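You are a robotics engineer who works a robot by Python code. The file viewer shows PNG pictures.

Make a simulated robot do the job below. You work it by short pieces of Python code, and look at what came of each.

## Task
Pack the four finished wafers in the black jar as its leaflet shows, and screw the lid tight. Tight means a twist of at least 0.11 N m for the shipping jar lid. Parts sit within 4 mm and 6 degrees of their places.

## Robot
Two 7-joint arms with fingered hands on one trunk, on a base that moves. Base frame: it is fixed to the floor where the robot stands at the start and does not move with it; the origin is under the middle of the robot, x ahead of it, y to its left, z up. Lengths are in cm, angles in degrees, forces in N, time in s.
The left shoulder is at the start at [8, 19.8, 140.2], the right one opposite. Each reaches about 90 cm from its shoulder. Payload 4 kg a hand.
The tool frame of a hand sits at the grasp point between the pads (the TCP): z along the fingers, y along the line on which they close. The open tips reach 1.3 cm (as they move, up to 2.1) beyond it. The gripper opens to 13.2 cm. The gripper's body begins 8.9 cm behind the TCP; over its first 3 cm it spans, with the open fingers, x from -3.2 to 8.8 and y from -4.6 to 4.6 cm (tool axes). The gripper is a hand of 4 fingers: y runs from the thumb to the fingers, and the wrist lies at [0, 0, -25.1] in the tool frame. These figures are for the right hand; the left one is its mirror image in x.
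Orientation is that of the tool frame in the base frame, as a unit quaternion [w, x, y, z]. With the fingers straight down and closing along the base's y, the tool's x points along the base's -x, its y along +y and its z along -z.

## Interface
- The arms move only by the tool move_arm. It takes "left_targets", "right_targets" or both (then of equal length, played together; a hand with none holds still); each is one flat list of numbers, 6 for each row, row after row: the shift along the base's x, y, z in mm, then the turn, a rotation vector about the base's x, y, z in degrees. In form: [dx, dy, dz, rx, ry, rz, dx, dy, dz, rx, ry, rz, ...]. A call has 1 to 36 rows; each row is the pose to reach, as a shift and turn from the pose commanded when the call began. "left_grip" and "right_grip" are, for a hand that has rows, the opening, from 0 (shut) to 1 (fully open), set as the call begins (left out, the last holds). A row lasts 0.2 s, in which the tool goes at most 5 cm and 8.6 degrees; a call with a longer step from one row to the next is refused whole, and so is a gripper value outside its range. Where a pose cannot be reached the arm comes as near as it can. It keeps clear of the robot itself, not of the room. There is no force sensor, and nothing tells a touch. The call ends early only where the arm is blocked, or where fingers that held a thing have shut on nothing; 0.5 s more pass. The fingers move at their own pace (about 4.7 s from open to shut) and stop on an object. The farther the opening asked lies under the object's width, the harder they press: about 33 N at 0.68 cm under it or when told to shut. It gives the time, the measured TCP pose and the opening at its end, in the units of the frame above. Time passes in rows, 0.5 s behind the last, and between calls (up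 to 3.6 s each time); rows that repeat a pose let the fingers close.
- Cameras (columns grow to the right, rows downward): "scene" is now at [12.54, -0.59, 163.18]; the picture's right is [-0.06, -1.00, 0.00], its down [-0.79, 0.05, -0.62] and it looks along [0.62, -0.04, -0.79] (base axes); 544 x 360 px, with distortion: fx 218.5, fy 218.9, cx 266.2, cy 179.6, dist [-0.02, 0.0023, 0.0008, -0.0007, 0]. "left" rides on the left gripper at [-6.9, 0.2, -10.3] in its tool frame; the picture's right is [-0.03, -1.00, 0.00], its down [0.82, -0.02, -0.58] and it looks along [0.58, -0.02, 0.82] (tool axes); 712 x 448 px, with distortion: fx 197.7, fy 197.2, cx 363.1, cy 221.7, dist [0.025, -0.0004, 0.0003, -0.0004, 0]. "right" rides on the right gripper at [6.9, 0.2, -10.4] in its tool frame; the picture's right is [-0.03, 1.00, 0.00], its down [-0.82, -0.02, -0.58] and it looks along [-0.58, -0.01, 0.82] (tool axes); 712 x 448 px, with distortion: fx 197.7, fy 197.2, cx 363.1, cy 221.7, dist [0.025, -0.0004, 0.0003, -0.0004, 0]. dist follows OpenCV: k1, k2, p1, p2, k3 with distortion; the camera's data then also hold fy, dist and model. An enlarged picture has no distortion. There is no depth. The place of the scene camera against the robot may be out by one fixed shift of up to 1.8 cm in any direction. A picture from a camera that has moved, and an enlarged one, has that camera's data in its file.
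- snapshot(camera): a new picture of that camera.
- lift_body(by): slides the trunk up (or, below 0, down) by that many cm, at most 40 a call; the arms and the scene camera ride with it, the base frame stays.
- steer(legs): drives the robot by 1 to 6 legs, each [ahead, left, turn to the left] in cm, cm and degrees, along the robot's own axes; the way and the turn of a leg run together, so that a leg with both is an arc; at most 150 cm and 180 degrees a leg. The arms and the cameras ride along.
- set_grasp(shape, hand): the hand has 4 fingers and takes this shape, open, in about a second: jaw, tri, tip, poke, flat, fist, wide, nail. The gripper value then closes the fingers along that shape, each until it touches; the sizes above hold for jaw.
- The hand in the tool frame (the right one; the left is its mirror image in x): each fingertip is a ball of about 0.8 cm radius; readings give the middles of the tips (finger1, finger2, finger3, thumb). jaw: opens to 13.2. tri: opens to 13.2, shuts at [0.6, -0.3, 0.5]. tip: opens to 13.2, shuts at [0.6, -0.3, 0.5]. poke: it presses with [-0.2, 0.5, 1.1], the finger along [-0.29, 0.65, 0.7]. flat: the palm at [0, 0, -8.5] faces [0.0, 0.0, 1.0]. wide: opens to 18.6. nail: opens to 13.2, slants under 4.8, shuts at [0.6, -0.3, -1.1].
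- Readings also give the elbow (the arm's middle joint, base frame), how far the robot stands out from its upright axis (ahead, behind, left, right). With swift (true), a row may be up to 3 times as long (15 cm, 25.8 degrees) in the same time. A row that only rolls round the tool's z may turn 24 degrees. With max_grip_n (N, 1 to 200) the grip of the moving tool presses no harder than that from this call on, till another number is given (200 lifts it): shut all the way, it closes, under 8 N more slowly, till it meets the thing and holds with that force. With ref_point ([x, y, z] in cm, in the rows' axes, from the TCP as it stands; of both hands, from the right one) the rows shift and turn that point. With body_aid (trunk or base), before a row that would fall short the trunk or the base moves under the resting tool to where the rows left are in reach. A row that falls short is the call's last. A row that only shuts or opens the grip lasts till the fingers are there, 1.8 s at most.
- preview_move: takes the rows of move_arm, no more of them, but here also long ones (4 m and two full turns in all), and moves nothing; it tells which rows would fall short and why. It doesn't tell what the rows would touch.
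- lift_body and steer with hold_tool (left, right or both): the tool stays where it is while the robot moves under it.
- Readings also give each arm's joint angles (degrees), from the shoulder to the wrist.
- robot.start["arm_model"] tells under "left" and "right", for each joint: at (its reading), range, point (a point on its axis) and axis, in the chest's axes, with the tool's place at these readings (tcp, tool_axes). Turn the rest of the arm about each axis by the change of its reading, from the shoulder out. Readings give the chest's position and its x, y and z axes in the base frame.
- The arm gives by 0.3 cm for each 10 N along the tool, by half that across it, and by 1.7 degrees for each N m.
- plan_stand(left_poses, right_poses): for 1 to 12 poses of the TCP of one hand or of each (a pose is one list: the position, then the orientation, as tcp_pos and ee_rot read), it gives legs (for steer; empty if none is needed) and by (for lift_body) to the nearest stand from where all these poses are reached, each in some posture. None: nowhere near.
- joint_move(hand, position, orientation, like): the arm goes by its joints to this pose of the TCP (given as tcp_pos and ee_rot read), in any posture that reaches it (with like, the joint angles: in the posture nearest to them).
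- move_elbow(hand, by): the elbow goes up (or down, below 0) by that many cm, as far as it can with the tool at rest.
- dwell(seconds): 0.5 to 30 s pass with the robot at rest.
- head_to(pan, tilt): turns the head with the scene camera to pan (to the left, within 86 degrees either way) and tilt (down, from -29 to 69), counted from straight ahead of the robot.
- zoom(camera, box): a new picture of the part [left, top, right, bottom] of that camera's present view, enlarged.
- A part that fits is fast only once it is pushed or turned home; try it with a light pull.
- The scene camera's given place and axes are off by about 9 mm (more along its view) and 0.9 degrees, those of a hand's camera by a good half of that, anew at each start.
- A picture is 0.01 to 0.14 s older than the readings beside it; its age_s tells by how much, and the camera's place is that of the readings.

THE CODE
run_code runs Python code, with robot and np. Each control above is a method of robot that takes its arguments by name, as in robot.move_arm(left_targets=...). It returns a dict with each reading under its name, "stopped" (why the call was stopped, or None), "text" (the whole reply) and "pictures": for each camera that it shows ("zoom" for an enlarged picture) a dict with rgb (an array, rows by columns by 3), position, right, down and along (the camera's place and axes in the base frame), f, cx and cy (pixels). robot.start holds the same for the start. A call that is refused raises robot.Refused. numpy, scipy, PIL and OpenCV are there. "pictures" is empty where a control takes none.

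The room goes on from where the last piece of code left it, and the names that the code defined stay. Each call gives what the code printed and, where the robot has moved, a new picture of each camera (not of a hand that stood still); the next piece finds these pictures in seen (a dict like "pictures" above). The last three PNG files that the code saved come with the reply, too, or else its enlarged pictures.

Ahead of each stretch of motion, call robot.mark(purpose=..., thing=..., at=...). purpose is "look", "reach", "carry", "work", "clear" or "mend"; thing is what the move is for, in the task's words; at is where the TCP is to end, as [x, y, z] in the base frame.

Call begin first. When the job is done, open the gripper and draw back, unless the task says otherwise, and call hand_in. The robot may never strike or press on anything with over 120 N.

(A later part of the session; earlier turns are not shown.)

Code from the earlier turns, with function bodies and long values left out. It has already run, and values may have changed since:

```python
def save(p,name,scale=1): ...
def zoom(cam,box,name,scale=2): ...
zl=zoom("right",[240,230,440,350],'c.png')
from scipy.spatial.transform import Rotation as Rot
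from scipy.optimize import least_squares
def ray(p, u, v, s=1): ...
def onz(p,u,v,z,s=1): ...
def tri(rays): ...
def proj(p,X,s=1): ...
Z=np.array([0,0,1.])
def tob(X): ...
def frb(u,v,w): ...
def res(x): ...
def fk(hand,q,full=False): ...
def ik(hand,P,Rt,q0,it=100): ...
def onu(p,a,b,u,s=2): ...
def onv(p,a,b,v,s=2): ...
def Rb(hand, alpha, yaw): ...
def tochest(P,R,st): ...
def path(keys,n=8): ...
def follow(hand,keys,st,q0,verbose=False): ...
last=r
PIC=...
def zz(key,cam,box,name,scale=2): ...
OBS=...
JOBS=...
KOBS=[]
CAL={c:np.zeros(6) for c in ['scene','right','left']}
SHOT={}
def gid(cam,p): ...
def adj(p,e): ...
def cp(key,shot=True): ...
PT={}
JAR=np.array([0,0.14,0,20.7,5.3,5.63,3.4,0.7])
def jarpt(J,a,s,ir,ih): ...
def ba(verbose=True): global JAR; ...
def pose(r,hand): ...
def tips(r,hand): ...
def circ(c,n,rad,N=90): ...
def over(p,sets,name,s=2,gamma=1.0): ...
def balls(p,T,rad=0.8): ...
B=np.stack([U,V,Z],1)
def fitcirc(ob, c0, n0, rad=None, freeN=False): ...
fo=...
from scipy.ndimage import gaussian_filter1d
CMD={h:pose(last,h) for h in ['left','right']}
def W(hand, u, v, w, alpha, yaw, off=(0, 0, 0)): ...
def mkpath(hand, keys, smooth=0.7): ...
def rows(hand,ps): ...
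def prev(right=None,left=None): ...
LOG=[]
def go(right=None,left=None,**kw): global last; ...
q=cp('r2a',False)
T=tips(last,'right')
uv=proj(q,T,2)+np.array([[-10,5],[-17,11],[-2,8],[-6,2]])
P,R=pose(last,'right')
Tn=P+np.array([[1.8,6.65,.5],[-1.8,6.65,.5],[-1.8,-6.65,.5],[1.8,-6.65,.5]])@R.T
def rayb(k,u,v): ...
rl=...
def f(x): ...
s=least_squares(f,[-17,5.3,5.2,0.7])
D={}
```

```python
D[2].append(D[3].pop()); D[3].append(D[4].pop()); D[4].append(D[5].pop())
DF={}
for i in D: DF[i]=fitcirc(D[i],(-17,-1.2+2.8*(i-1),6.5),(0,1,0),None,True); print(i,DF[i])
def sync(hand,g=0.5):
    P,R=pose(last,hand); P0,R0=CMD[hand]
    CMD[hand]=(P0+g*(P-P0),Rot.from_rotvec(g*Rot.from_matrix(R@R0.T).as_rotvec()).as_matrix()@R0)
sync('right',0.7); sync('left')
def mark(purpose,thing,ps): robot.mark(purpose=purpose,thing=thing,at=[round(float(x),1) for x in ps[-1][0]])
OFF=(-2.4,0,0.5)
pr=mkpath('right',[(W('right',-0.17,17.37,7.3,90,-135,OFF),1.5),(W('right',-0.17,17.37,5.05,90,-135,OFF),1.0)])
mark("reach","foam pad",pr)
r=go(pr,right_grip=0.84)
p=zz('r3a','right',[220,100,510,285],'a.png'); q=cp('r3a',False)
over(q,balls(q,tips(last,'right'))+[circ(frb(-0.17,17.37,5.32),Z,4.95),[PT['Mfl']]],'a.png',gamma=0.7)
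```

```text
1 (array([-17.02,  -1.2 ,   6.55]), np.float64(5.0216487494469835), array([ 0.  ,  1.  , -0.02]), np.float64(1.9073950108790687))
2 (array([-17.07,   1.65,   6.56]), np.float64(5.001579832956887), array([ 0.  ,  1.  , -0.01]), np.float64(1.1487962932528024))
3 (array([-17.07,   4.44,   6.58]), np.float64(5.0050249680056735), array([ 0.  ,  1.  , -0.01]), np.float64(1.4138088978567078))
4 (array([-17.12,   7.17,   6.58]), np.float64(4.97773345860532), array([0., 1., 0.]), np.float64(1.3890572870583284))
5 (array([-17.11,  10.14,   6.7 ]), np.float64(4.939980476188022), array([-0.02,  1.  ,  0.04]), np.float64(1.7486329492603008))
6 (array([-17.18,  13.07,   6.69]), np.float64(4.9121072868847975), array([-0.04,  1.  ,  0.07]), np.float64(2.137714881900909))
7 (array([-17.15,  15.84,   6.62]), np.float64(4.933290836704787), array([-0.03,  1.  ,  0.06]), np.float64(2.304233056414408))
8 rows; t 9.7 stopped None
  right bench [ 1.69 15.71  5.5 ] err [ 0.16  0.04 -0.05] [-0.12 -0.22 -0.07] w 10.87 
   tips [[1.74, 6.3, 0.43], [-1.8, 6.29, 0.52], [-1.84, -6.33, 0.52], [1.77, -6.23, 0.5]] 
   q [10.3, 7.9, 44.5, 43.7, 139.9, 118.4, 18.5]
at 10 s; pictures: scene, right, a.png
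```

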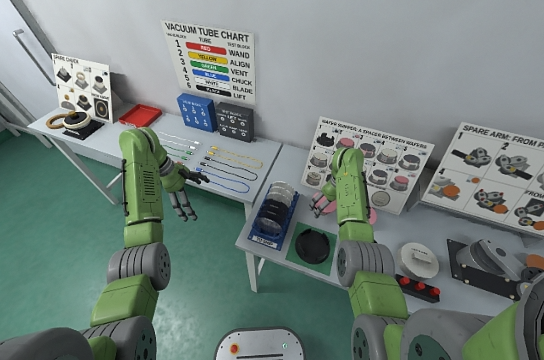

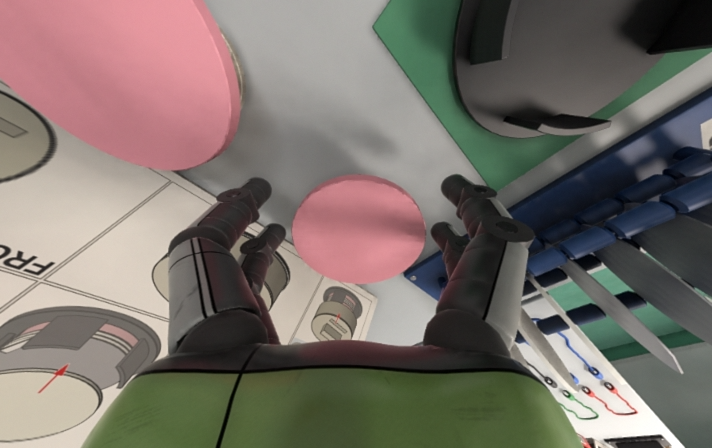

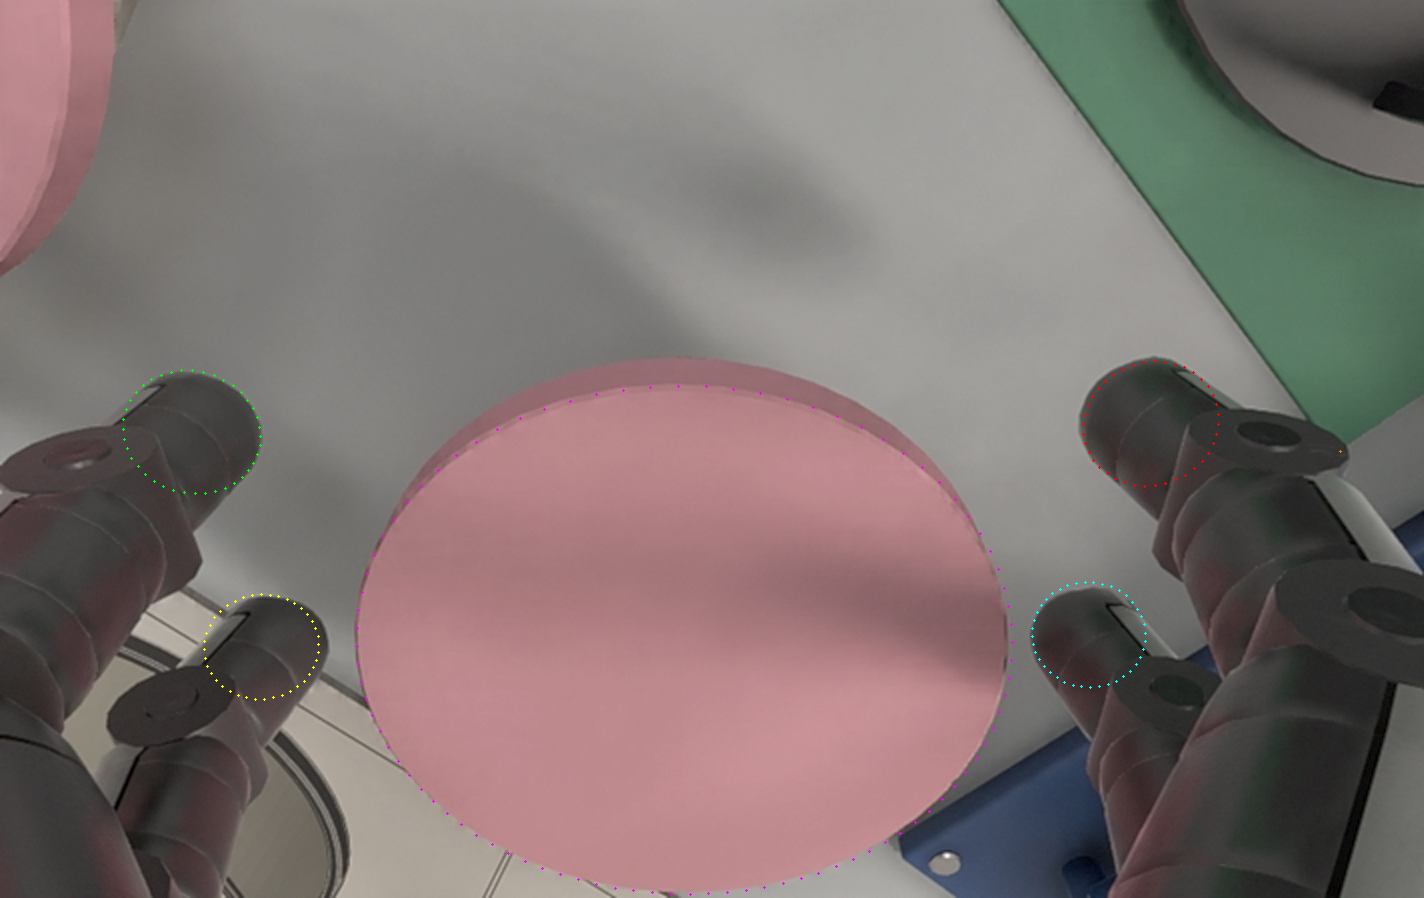

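```python
r=go([CMD['right']]*2,right_grip=0.72,max_grip_n=8)
p=zz('r4a','right',[220,100,510,295],'a.png'); q=cp('r4a',False)
over(q,balls(q,tips(last,'right'))+[circ(frb(-0.17,17.37,5.32),Z,4.95),circ(frb(-0.17,17.37,4.32),Z,4.95)],'a.png',gamma=0.7)
print(r['text'])
```

```text
2 rows; t 11.2 stopped None
  right bench [ 1.67 15.72  5.5 ] err [ 0.15  0.04 -0.05] [-0.03 -0.16 -0.07] w 9.15 
   tips [[1.81, 5.4, 0.62], [-1.8, 5.58, 0.48], [-1.78, -5.6, 0.47], [1.82, -5.58, 0.51]] 
   q [10.3, 7.9, 44.6, 43.8, 139.9, 118.4, 18.5]
time_s: 11.2
left_tcp_pos: [87.13, 41.02, 101.04]
left_ee_rot: [-0.144, -0.642, 0.743, -0.125]
left_gripper_width: 13.21
left_shape: jaw
left_fingertips: [[-1.71, 7.46, 0.51], [1.81, 7.38, 0.54], [1.8, -7.38, 0.57], [-1.8, -7.47, 0.56]]
left_joint angles: [11.0, 12.4, 38.9, 61.4, 129.2, 164.0, -83.6]
left_elbow: [59.2, 44.63, 116.09]
right_tcp_pos: [88.77, -7.34, 90.5]
right_ee_rot: [-0.001, -0.186, 0.983, -0.001]
right_gripper_width: 9.15
right_shape: tip
right_fingertips: [[1.81, 5.4, 0.62], [-1.8, 5.58, 0.48], [-1.78, -5.6, 0.47], [1.82, -5.58, 0.51]]
right_joint angles: [10.3, 7.9, 44.6, 43.8, 139.9, 118.4, 18.5]
right_elbow: [58.42, -2.08, 116.05]
right joints allow a turn about the tool's z of: [160.0, -200.0]
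trunk travel left (down, up): [-81.1, 2.9]
robot x, y, heading: [32.65, 21.33, 0.1]
stands out: [63.2, 27.5, 34.5, 36.5]
chest position: [32.94, 21.08, 140.07]
chest axes: [[1.0, 0.004, -0.0028], [-0.004, 1.0, 0.0], [0.0028, 0.0, 1.0]]
head pan, tilt: [-3.5, 51.9]
at 11 s; pictures: scene, right, a.png
```

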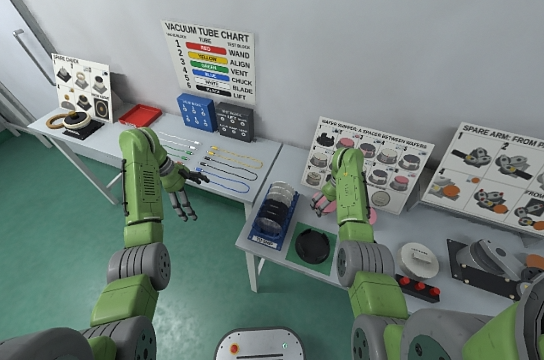

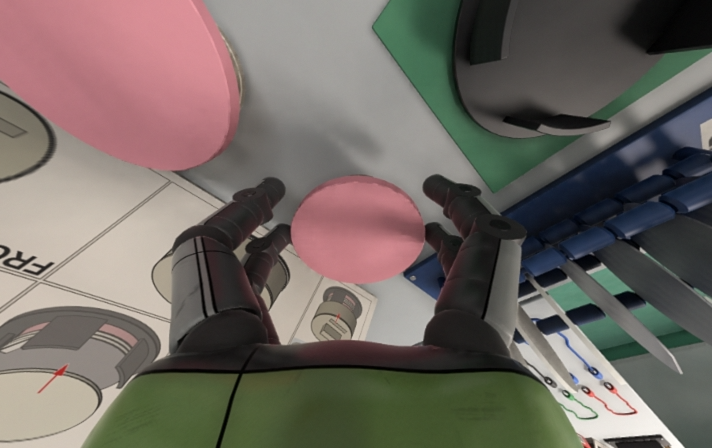

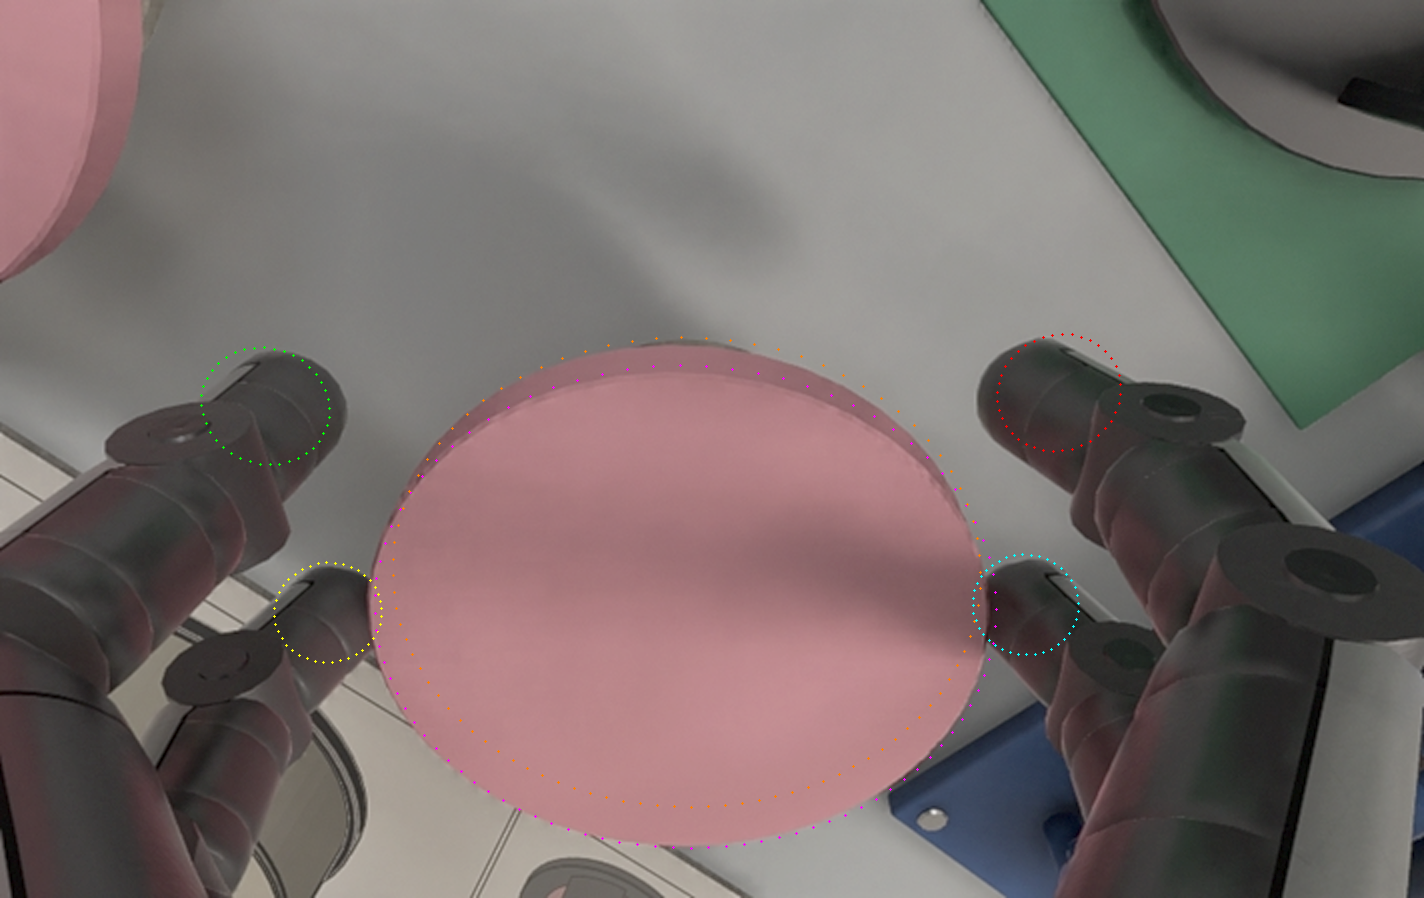

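```python
pr=mkpath('right',[(W('right',-0.17,17.37,6.8,90,-135,OFF),1.0)],smooth=0.5)
robot.mark(purpose="carry",thing="foam pad",at=[float(x) for x in W('right',-0.07,-0.17,1.6,90,-90,OFF)[0]])
r=go(pr)
p=zz('r5a','right',[220,100,510,295],'a.png'); q=cp('r5a',False)
over(q,balls(q,tips(last,'right'))+[circ(frb(-0.17,17.37,5.32+1.75),Z,4.95),circ(frb(-0.17,17.37,4.32+1.75),Z,4.95)],'a.png',gamma=0.7)
```

```text
4 rows; t 12.5 stopped None
  right bench [ 1.54 15.75  7.22] err [ 0.01  0.07 -0.08] [-0.16  0.03  0.18] w 9.57 
   tips [[1.79, 5.45, 0.49], [-1.8, 5.58, 0.48], [-1.78, -5.6, 0.47], [1.82, -5.58, 0.51]] 
   q [10.5, 7.2, 47.1, 44.0, 138.3, 121.7, 16.2]
at 12 s; pictures: scene, right, a.png
```

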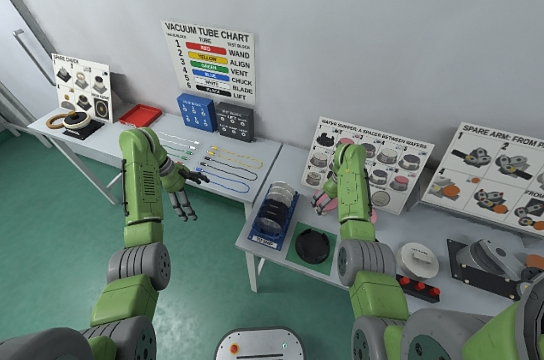

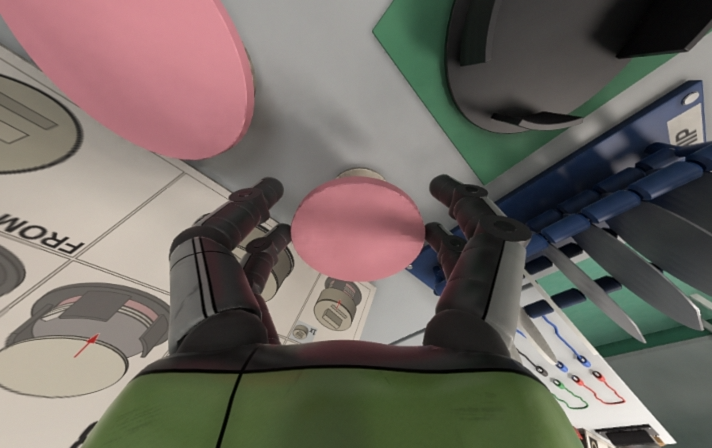

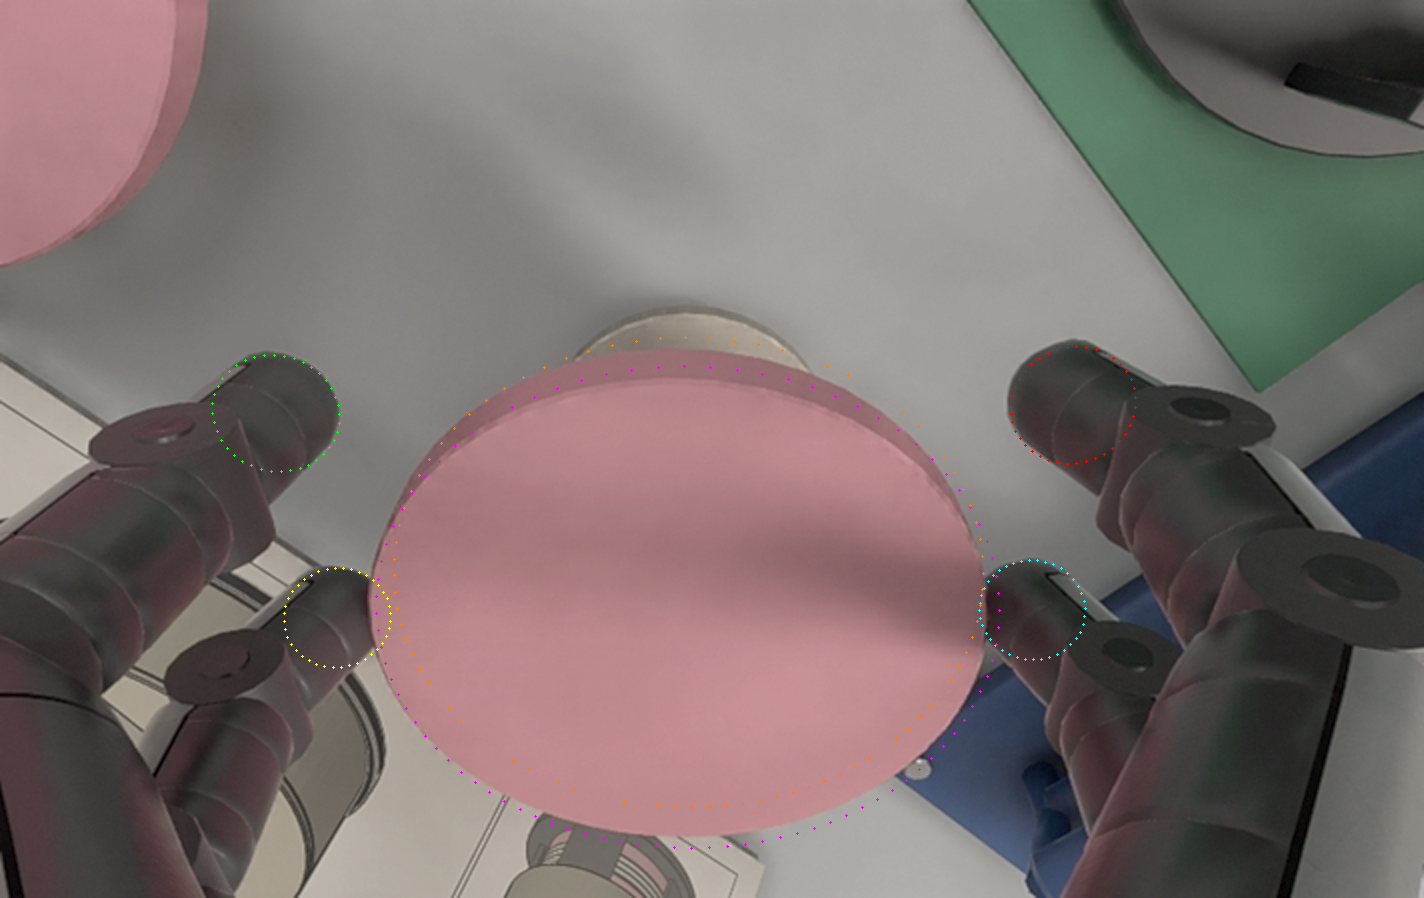

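```python
from scipy.ndimage import map_coordinates,gaussian_filter
def edgefit(q,c,n,rad,span=8,iters=3,mask=None,freeR=False):
    # refine a circle (world) on picture edges; returns centre, normal, rms px, points
    im=gaussian_filter(q['rgb'].astype(float),(0.8,0.8,0)); c=np.array(c,float); n=np.array(n,float)
    for it in range(iters):
        X=circ(c,n,rad,120); C=proj(q,X); t=np.roll(C,-1,0)-np.roll(C,1,0); t/=np.linalg.norm(t,axis=1)[:,None]; nn=np.stack([t[:,1],-t[:,0]],1)
        s=np.arange(-span,span+.01,0.25); pts=[]
        for i in range(len(C)):
            L=C[i]+np.outer(s,nn[i])
            if L.min()<1 or L[:,0].max()>im.shape[1]-2 or L[:,1].max()>im.shape[0]-2 or (mask and not mask(X[i],C[i])): continue
            pr_=np.stack([map_coordinates(im[...,k],[L[:,1],L[:,0]],order=1) for k in range(3)],1); g=np.linalg.norm(gaussian_filter1d(pr_,2,axis=0,order=1,mode='nearest'),axis=1)
            j=np.argmax(g)
            if g[j]>0.6: pts.append(L[j])
        pts=np.array(pts); a=np.cross(n,[0.3,0.5,0.81]);a/=np.linalg.norm(a);b=np.cross(n,a)
        ds=np.array([ray(q,*w)[1] for w in pts]); o=q['position']
        def f(x):
            m=n+x[3]*a+x[4]*b; m/=np.linalg.norm(m); C=proj(q,circ(c+x[:3],m,rad,360))
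            i=np.argmin(np.linalg.norm(C[None]-pts[:,None],axis=2),1); t=C[(i+1)%360]-C[i-1]; t/=np.linalg.norm(t,axis=1)[:,None]; d=pts-C[i]
            return t[:,0]*d[:,1]-t[:,1]*d[:,0]
        so=least_squares(f,np.zeros(5),loss='cauchy',f_scale=0.7,x_scale=[1,1,1,.2,.2]); c=c+so.x[:3]; n=n+so.x[3]*a+so.x[4]*b; n/=np.linalg.norm(n); span=max(2.5,span/2)
    return c,n,np.median(np.abs(so.fun)),len(pts)
def intool(c,n,hand='right'):
    P,R=pose(last,hand); m=R.T@n; m=m*np.sign(m[2]); return R.T@(c-P),np.degrees([np.arctan2(m[0],m[2]),np.arcsin(m[1])])
c,n,e,k=edgefit(q,frb(-0.17,17.5,7.0),Z,4.93); print(tob(c),intool(c,n),e,k)
last=robot.dwell(seconds=1.0); print(last['time_s'],last['right_fingertips'])
p=zz('r6a','right',[220,100,510,295],'a.png'); q=cp('r6a',False)
c,n,e,k=edgefit(q,c,n,4.93); print(tob(c),intool(c,n),e,k)
over(q,balls(q,tips(last,'right'))+[circ(c,n,4.93)],'a.png',gamma=0.7)
```

```text
[-0.11 17.52  7.  ] (array([-2.42, -0.09,  0.21]), array([2.56, 0.22])) 0.26096330370142196 120
13.5 [[1.79, 5.45, 0.49], [-1.8, 5.58, 0.48], [-1.78, -5.6, 0.47], [1.82, -5.58, 0.51]]
[-0.12 17.52  7.02] (array([-2.44, -0.1 ,  0.19]), array([2.67, 0.25])) 0.2504900636466385 120
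at 13 s; pictures: scene, a.png
```

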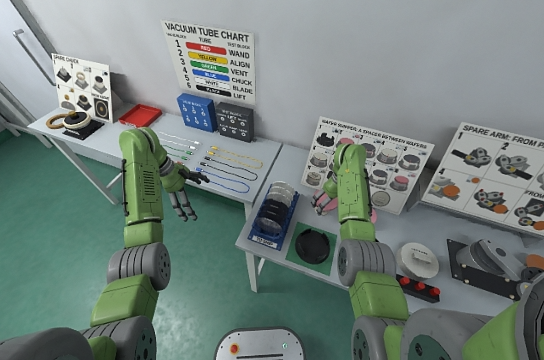

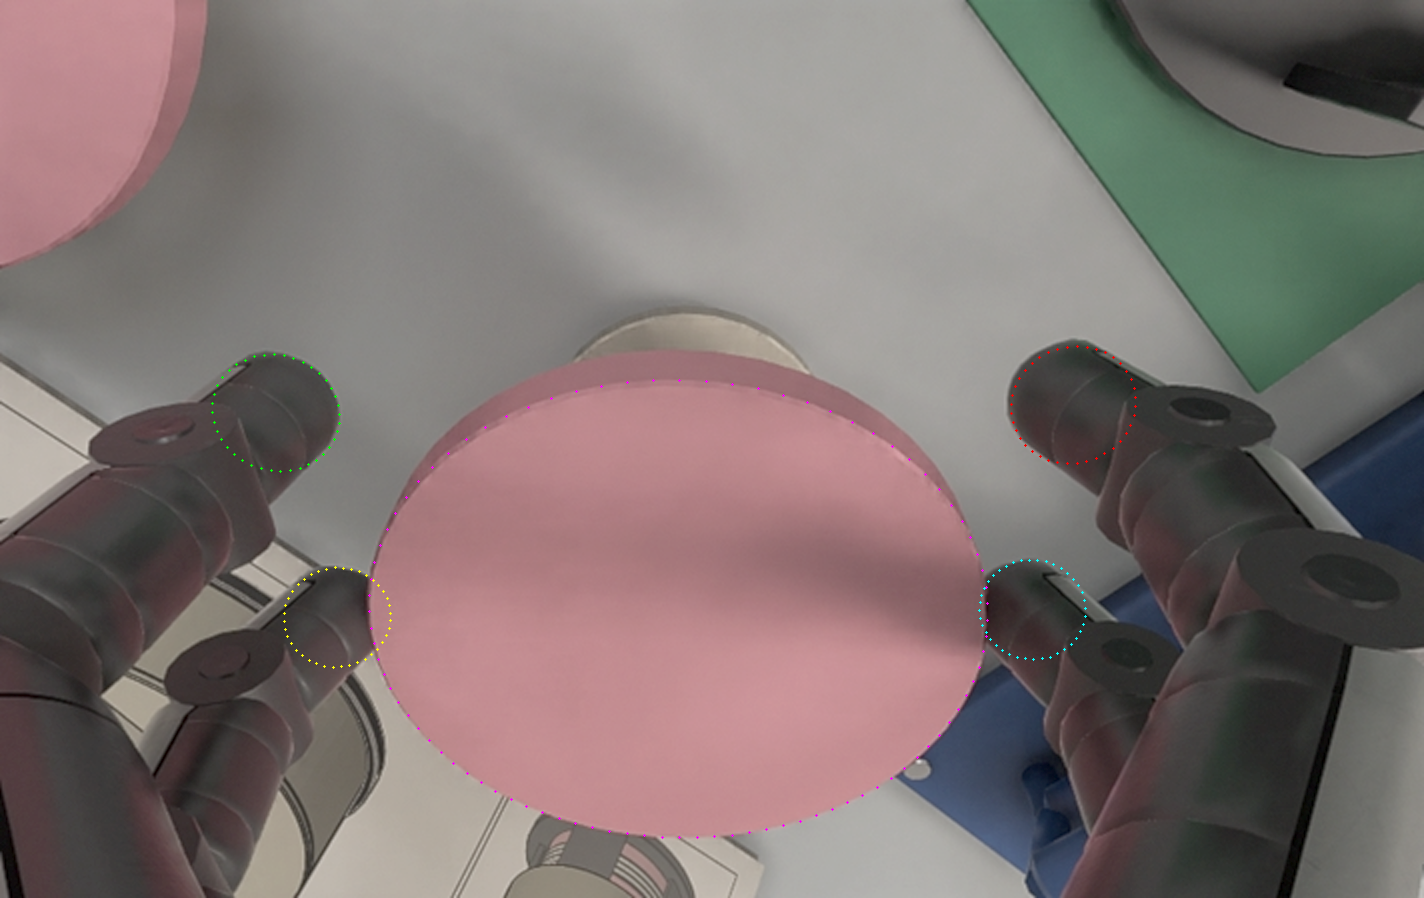

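```python
OFF=(-2.43,-0.1,0.2); JU,JV=JAR[0],JAR[1]
pr=mkpath('right',[(W('right',-0.1,14,8.0,90.5,-128,OFF),2.5),(W('right',JU,JV+0.5,7.8,92.6,-90,OFF),2.8),(W('right',JU,JV,5.9,92.6,-90,OFF),1.5)])
r=go(pr)
def jarmodel(J=None):
    J=JAR if J is None else J
    return np.array([jarpt(J,a,s,ir,1) for a in (45,135,-45,-135) for s in np.linspace(-1,1,9) for ir in (0,1)])
p=zz('r7a','right',[220,100,510,310],'b.png'); q=cp('r7a',False)
P,R=pose(last,'right')
c,n,e,k=edgefit(q,P+R@OFF,Z,4.93); print(tob(c),intool(c,n),e,k)
over(q,balls(q,tips(last,'right'))+[circ(c,n,4.93),jarmodel(),[PT[k] for k in PT]],'a.png',gamma=0.6)
zz('l7a','left',[300,225,370,280],'b.png')
zz('s7a','scene',[275,215,340,280],'c.png')
```

```text
11 rows; t 16.1 stopped None
  right bench [ 2.41 -0.11  5.79] err [ 0.05  0.16 -0.2 ] [-0.37 -0.03  0.09] w 9.51 
   tips [[1.79, 5.45, 0.49], [-1.8, 5.58, 0.48], [-1.78, -5.6, 0.47], [1.82, -5.58, 0.51]] 
   q [7.4, -35.4, 67.0, 68.8, 139.3, 124.2, -26.6]
[-0.19 -0.22  5.79] (array([-2.6 ,  0.1 ,  0.11]), array([3.41, 0.09])) 0.04354688382762442 120
at 16 s; pictures: scene, right, a.png, b.png, c.png
```

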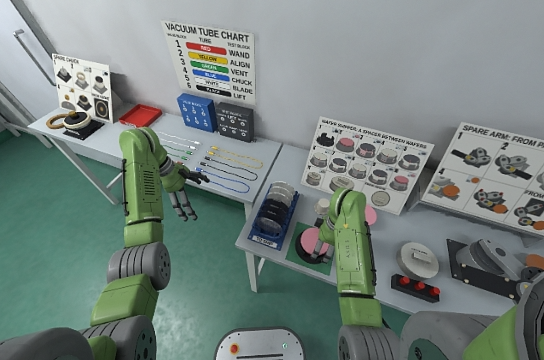

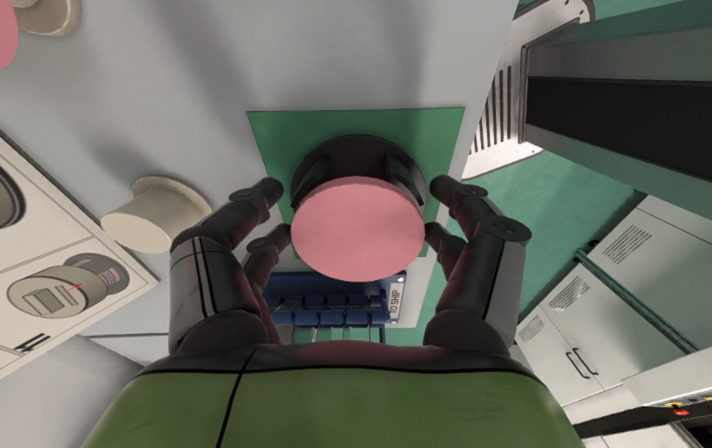

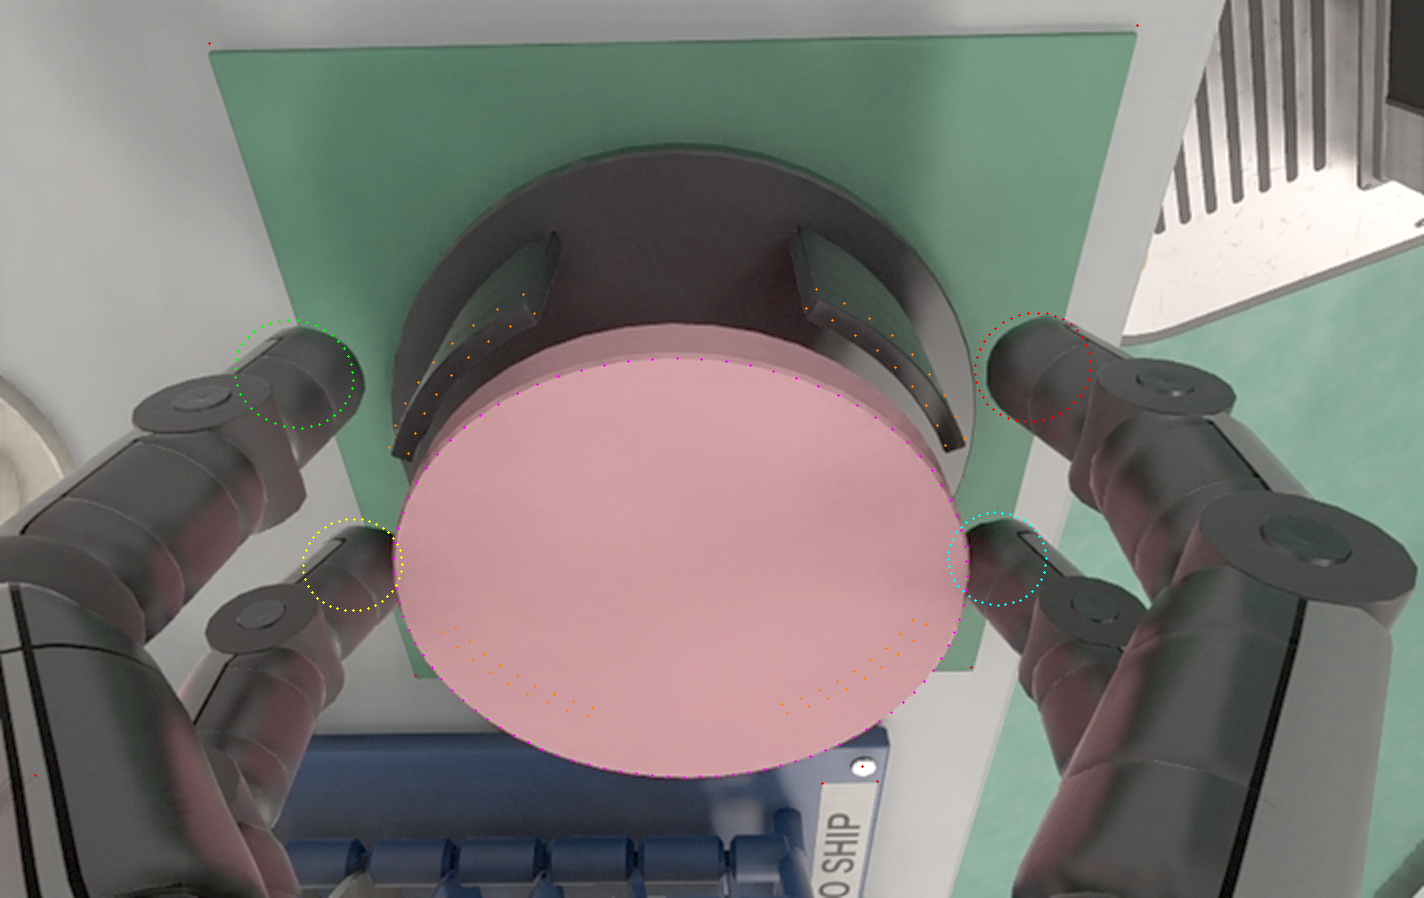

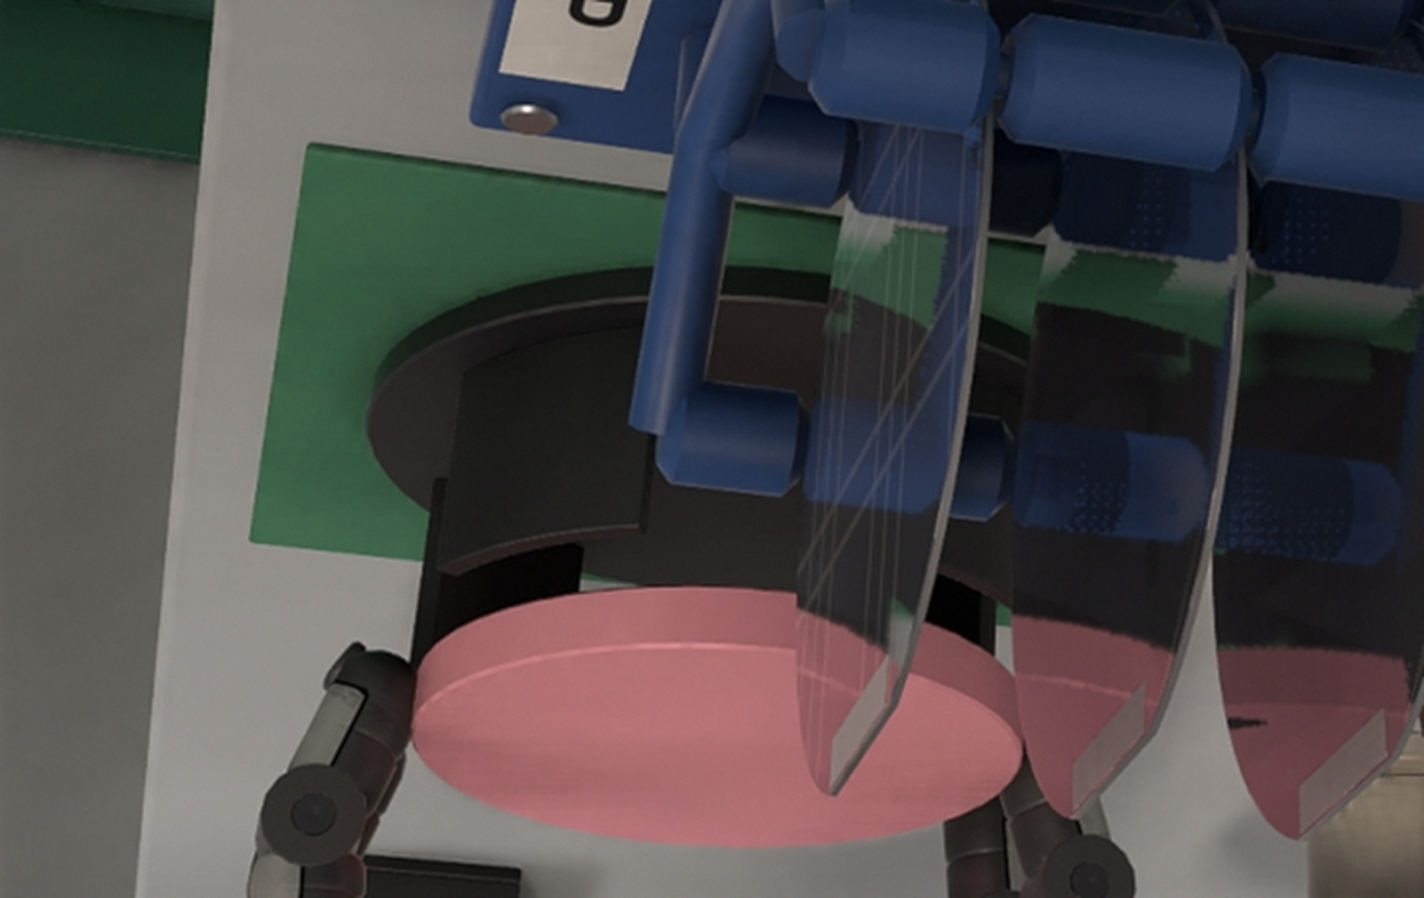

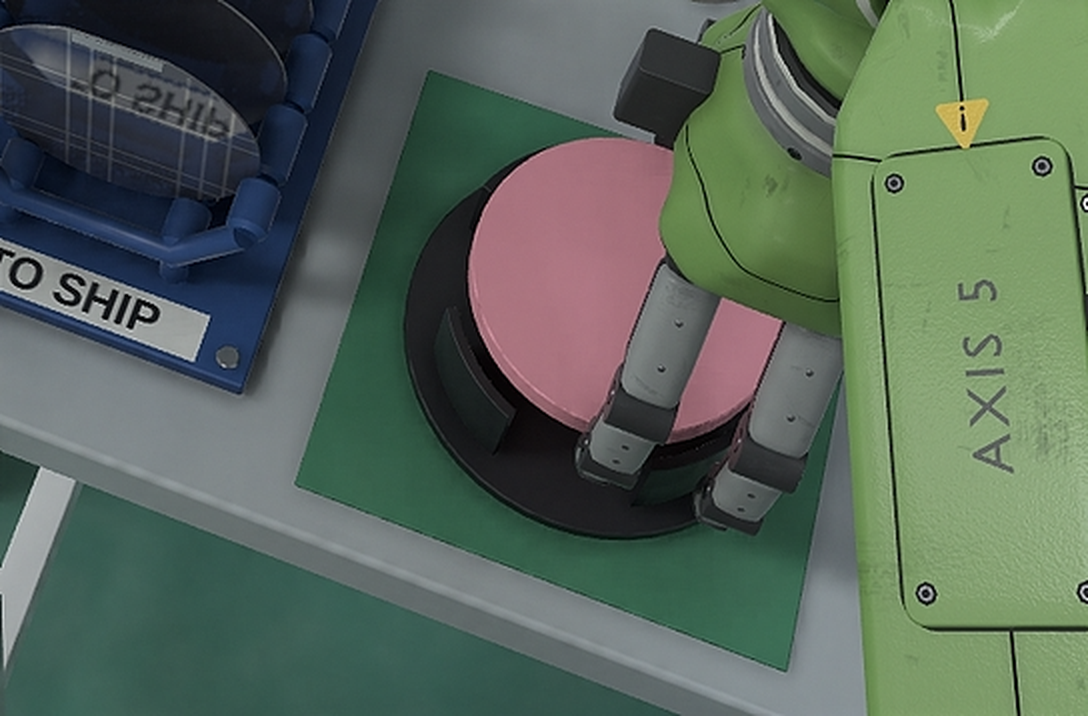

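```python
# nominal camera-in-tool from samples
def nomext(samples,hand):
    ts=[];Rs=[]
    for p,r in samples:
        P,R=pose(r,hand); A=np.stack([p['right'],p['down'],p['along']],1); ts.append(R.T@(p['position']-P)); Rs.append(R.T@A)
    print(np.array(ts)); M=Rot.from_matrix(Rs).mean(); print((Rot.from_matrix(Rs)*M.inv()).as_rotvec(degrees=True)); return np.mean(ts,0),M.as_matrix()
SMP=[(zl,robot.start),(PIC['r2a'][1],LOG[0]),(PIC['r3a'][1],LOG[1]),(PIC['r4a'][1],LOG[2]),(PIC['r5a'][1],LOG[3]),(PIC['r7a'][1],LOG[4])]+[(l['pictures']['right'],l) for l in LOG if 'right' in l['pictures']]
NOM={'right':nomext(SMP,'right')}; print(NOM)
print([list(l['pictures']) for l in LOG])
sn=robot.snapshot(camera='right'); print(sn.keys(), sn['text'][:600]); print(sn['pictures']['right']['position'],PIC['r7a'][1]['position'],seen['right']['position'])
```

```text
[[  7.07   0.13 -10.33]
 [  6.93   0.14 -10.4 ]
 [  6.92   0.3  -10.31]
 [  6.91   0.29 -10.33]
 [  7.05   0.17 -10.3 ]
 [  6.92   0.43 -10.42]]
[[ 0.06  0.09 -0.09]
 [-0.11  0.    0.02]
 [-0.04 -0.02  0.01]
 [-0.05  0.08  0.  ]
 [-0.04 -0.12  0.01]
 [ 0.19 -0.02  0.05]]
{'right': (array([  6.97,   0.24, -10.35]), array([[-0.03, -0.82, -0.58],
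       [ 1.  , -0.02, -0.01],
       [-0.  , -0.58,  0.82]]))}
[[], [], [], [], []]
dict_keys(['stopped', 'text', 'taken', 'pictures']) taken
[ 70.69  -8.34 100.89] [ 70.69  -8.34 100.89] [ 70.69  -8.34 100.89]
at 16 s; pictures: none, as the robot has not moved
```

```python
def setpose(p,pos,A):
    q=dict(p); q['position']=np.array(pos); q['right'],q['down'],q['along']=A.T; return q
def getA(p): return np.stack([p['right'],p['down'],p['along']],1)
def fuse(p,r):
    P,R=pose(r,'right'); t,A=NOM['right']
    return setpose(p,(p['position']+P+R@t)/2,Rot.from_matrix([getA(p),R@A]).mean().as_matrix())
for k,r_ in [('zl',robot.start),('r2a',LOG[0]),('r2b',LOG[0]),('r3a',LOG[1]),('r4a',LOG[2]),('r5a',LOG[3]),('r7a',LOG[4])]: PIC[k]=('right',fuse(PIC[k][1],r_))
def zz(key,cam,box,name,scale=2):
    p=zoom(cam,box,name,scale)
    if cam=='right': p=fuse(p,last)
    PIC[key]=(cam,p); return p
def tool2nom(key,X):
    p=PIC[key][1]; t,A=NOM['right']; return p['position']+getA(p)@(A.T@(np.array(X)-t))
def toolcam(key): return adj(setpose(PIC[key][1],*NOM['right']),CAL['right'])
def toolpose(q):
    e=adj(setpose(q,*NOM['right']),CAL['right']); R=getA(q)@getA(e).T; return q['position']-R@e['position'],R
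def nomt(y): return np.array([[1.8,y,.5],[-1.8,y,.5],[-1.8,-y,.5],[1.8,-y,.5]])
K2=[k for k in KOBS if k[0]=='l1d']
for key,y,sg in [('r1d',7.4,0.03),('r2a',6.63,0.04)]:
    for t,k in zip(nomt(y),[k for k in KOBS if k[0]==key]): K2.append((key,tool2nom(key,t),k[2],sg))
KOBS=K2
SIG={'scene':[.08,.08,.08,.1,.1,.1],'left':[.08,.08,.08,.1,.1,.1],'right':[.06,.06,.06,.08,.08,.08]}
def ba(verbose=True):
    global JAR
    names=sorted({n for o in OBS.values() for n in o})
    for n in names:
        if n not in PT: PT[n]=tri([ray(cp(k),*o[n],2) for k,o in OBS.items() if n in o])[0]
    ks=sorted(set(OBS)|set(JOBS)|{k[0] for k in KOBS}); gs=sorted({gid(*PIC[k]) for k in ks}); cams=list(CAL)
    x0=np.concatenate([CAL[c] for c in cams]+[JAR]+[PT[n] for n in names]+[SHOT.get(g,np.zeros(6)) for g in gs])
    n0=26; n1=n0+3*len(names)
    def f(x,rep=False):
        r=[]
        for i,c in enumerate(cams): r+=list(x[6*i:6*i+6]/([1,1,1.3,.7,.7,.7] if c=='scene' else [.35,.35,.5,.4,.4,.4]))
        for i,g in enumerate(gs): r+=list(x[n1+6*i:n1+6*i+6]/SIG[g[0]])
        for k in ks:
            cam,p=PIC[k]; i=cams.index(cam); j=gs.index(gid(cam,p)); q=adj(p,x[6*i:6*i+6]+x[n1+6*j:n1+6*j+6]); rr=[]
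            o=OBS.get(k,{})
            if o: rr+=list(((proj(q,[x[n0+3*names.index(n):n0+3*names.index(n)+3] for n in o],2)-np.array(list(o.values())))/1.2).ravel())
            if k in JOBS: rr+=list(((proj(q,[jarpt(x[18:26],*b[:4]) for b in JOBS[k]],2)-np.array([b[4:] for b in JOBS[k]]))/2.5).ravel())
            for kk,X,uv,sg in KOBS:
                if kk==k:
                    q2=adj(p,x[6*i:6*i+6]) if cam=='right' else q
                    rr+=list((proj(q2,X,2)[0]-uv)/(2*p['f'])*((X-q['position'])@q['along'])/(sg if cam=='right' else 0.12))
            if rep and verbose: print(k,'rms',np.sqrt(np.mean(np.square(rr))).round(2),'max',np.abs(rr).max().round(1),int(np.argmax(np.abs(rr)))//2,'shot',x[n1+6*j:n1+6*j+6])
            r+=rr
        for ch in 'ML':
            zs=np.array([x[n0+3*names.index(n)+2] for n in names if n[0]==ch]); r+=list((zs-zs.mean())/0.02)
        return np.array(r)
    s=least_squares(f,x0,loss='soft_l1',f_scale=2); x=s.x; sd=np.sqrt(np.diag(np.linalg.pinv(s.jac.T@s.jac)))
    for i,c in enumerate(cams): CAL[c]=x[6*i:6*i+6]; print(c,CAL[c],sd[6*i:6*i+6])
    JAR=x[18:26]; print('jar',JAR,sd[18:26])
    for i,n in enumerate(names):
        PT[n]=x[n0+3*i:n0+3*i+3]
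        if verbose: print(n,tob(PT[n]),sd[n0+3*i:n0+3*i+3])
    for i,g in enumerate(gs): SHOT[g]=x[n1+6*i:n1+6*i+6]
    f(x,True)
OBS['r7a']=dict(Mfr=(209,52),Mnr=(1136,33),Mnl=(972,670),Mfl=(415,678),Snr=(863,768),Lnr=(876,782),Lfr=(821,783))
JOBS['r7a']=[(45,-1,1,1,522,305),(45,-1,0,1,532,325),(45,1,1,1,392,456),(45,1,0,1,409,461),(-45,1,1,1,816,301),(-45,1,0,1,807,320),(-45,-1,1,1,965,447),(-45,-1,0,1,948,452),(45,-1,1,0,555,231),(-45,1,1,0,797,226)]
OBS['r4a']=dict(Mfl=(1302,429),Sfr=(932,819)); OBS['r5a']=dict(Mfl=(1261,392),Sfr=(918,769))
OBS['l7a']=dict(Mnl=(308,146),Mnr=(250,541),Lnr=(499,73),Lfr=(624,91),Snr=(529,121))
ba()
q=cp('r7a'); c,n,e,k=edgefit(q,c,n,4.93); print('foam',tob(c),B.T@n,e)
P,R=toolpose(q); print('tool',tob(P),'cmd',tob(CMD['right'][0]),'in tool',R.T@(c-P))
c2,n2,e,k=edgefit(cp('l7a'),c,n,4.93,span=6); print('foam left cam',tob(c2),B.T@n2,e)
q=cp('l7a'); over(q,[circ(c,n,4.95),circ(c-1.0*n,n,4.95),jarmodel(),circ(frb(JAR[0],JAR[1],JAR[7]),Z,6.4)],'a.png',gamma=0.6)
```

```text
scene [ 0.59  0.34 -0.11  0.48  0.12 -1.17] [0.2  0.19 0.13 0.13 0.14 0.1 ]
right [ 0.31  0.07 -0.89  0.06  0.21 -0.63] [0.03 0.03 0.02 0.09 0.1  0.07]
left [-0.02 -0.05  0.53 -0.44  0.23 -0.08] [0.08 0.09 0.08 0.12 0.1  0.11]
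jar [-0.08 -0.2   0.24 20.64  5.19  5.52  3.3   0.78] [0.04 0.04 0.11 0.09 0.01 0.01 0.04 0.06]
Lfl [-21.75  -4.2    0.79] [0.04 0.04 0.05]
Lfr [-12.38  -4.16   0.77] [0.04 0.04 0.05]
Lnl [-21.73  -5.91   0.78] [0.04 0.04 0.05]
Lnr [-12.33  -5.85   0.76] [0.04 0.04 0.05]
Mfl [-8.09  7.75  0.04] [0.04 0.04 0.05]
Mfr [7.87 7.77 0.04] [0.05 0.05 0.05]
Mnl [-8.03 -8.2   0.03] [0.04 0.04 0.05]
Mnr [ 7.93 -8.13  0.04] [0.04 0.04 0.05]
Sfr [-11.49  19.91   0.81] [0.07 0.05 0.08]
Snl [-22.78  -5.36   0.96] [0.04 0.05 0.06]
Snr [-11.38  -5.3    0.91] [0.04 0.04 0.05]
W1l [-18.53  -1.35  10.66] [0.13 0.06 0.14]
W1r [-15.57  -1.29  10.65] [0.1  0.05 0.1 ]
W2l [-18.57   1.6   10.61] [0.05 0.04 0.05]
W2r [-15.57   1.58  10.68] [0.05 0.04 0.05]
W3l [-18.57   4.38  10.66] [0.05 0.04 0.06]
W3r [-15.58   4.38  10.67] [0.05 0.04 0.06]
W4l [-18.6    7.09  10.65] [0.05 0.05 0.06]
W4r [-15.6    7.11  10.67] [0.05 0.04 0.06]
l1a rms 0.58 max 1.3 7 shot [-0.09 -0.01 -0.05  0.01 -0.09  0.01]
l1d rms 0.53 max 0.9 3 shot [-0.09 -0.01 -0.05  0.01 -0.09  0.01]
l2a rms 0.55 max 1.2 5 shot [ 0.05 -0.    0.05 -0.03  0.05  0.01]
l7a rms 0.25 max 0.5 3 shot [ 0.03  0.01  0.02 -0.    0.05 -0.02]
r1a rms 0.48 max 1.3 16 shot [ 0.03  0.02  0.01  0.02  0.03 -0.05]
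r1b rms 0.64 max 1.6 12 shot [ 0.03  0.02  0.01  0.02  0.03 -0.05]
r1c rms 0.16 max 0.2 1 shot [ 0.03  0.02  0.01  0.02  0.03 -0.05]
r1d rms 1.1 max 1.6 2 shot [ 0.03  0.02  0.01  0.02  0.03 -0.05]
r2a rms 0.66 max 1.1 2 shot [-0.02  0.   -0.01 -0.01 -0.01 -0.01]
r4a rms 0.22 max 0.3 1 shot [ 0.03  0.03 -0.04 -0.02  0.03  0.01]
r5a rms 0.14 max 0.2 1 shot [ 0.    0.    0.01 -0.01  0.   -0.01]
r7a rms 0.54 max 1.3 8 shot [ 0.05 -0.06 -0.02 -0.03  0.02  0.01]
s1a rms 0.53 max 1.1 13 shot [ 0.01  0.01  0.   -0.01 -0.01 -0.  ]
s2a rms 0.44 max 1.0 0 shot [-0.01  0.01  0.02 -0.   -0.01 -0.02]
zb rms 0.52 max 1.2 7 shot [ 0.   -0.02 -0.02  0.02  0.01 -0.  ]
zj rms 0.5 max 1.6 7 shot [ 0.   -0.02 -0.02  0.02  0.01 -0.  ]
zl rms 0.35 max 0.6 1 shot [-0.01 -0.01  0.01  0.04 -0.02  0.01]
zr rms 0.87 max 1.9 2 shot [ 0.   -0.02 -0.02  0.02  0.01 -0.  ]
foam [-0.06 -0.23  5.74] [-0.01  0.01  1.  ] 0.22254059972684803
tool [ 2.45 -0.24  5.81] cmd [ 2.36 -0.27  5.99] in tool [-2.5  -0.01  0.18]
foam left cam [-0.07 -0.24  5.79] [-0.01  0.01  1.  ] 0.2251576193852066
at 16 s; pictures: a.png
```

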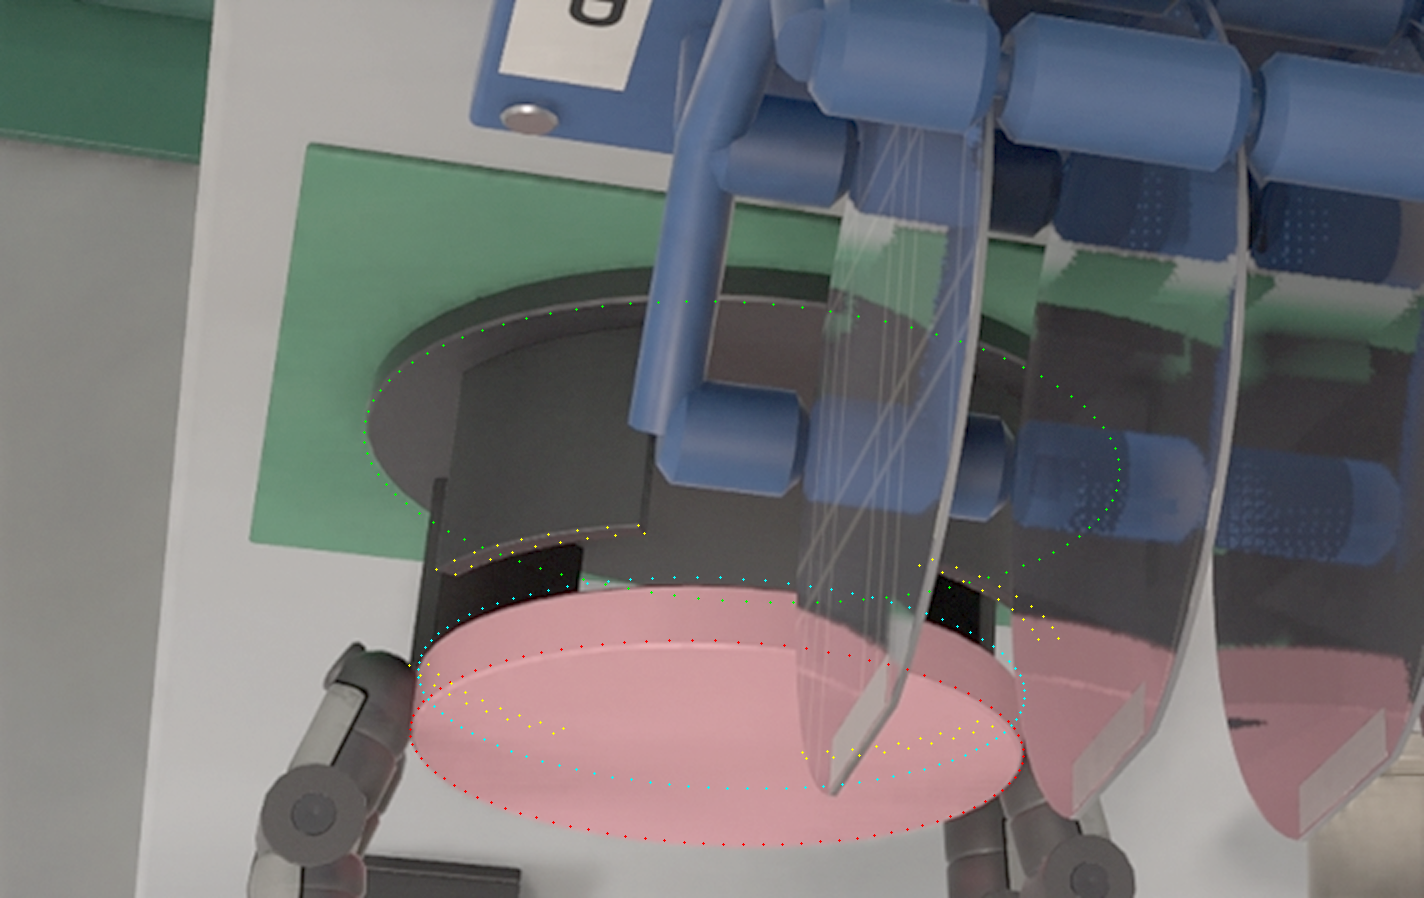

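```python
CMD['right']=(P,R)
def sh(ps,du,dv,dw): return (ps[0]+B@np.array([du,dv,dw],float),ps[1])
pr=mkpath('right',[(sh(CMD['right'],-0.02,0.03,-3.7),0.9)],smooth=0.5)
mark("carry","foam pad",pr)
r=go(pr)
p=zz('r8a','right',[220,100,510,310],'a.png')
zz('l8a','left',[300,225,370,280],'b.png')
```

```text
7 rows; t 17.8 stopped None
  right bench [ 2.4  -0.1   2.17] err [-0.03  0.11  0.06] [-0.07 -0.04  0.02] w 9.49 
   tips [[1.79, 5.45, 0.49], [-1.8, 5.58, 0.48], [-1.78, -5.6, 0.47], [1.82, -5.58, 0.51]] 
   q [7.3, -32.3, 60.7, 67.5, 143.3, 117.1, -22.6]
at 18 s; pictures: scene, right, a.png, b.png
```

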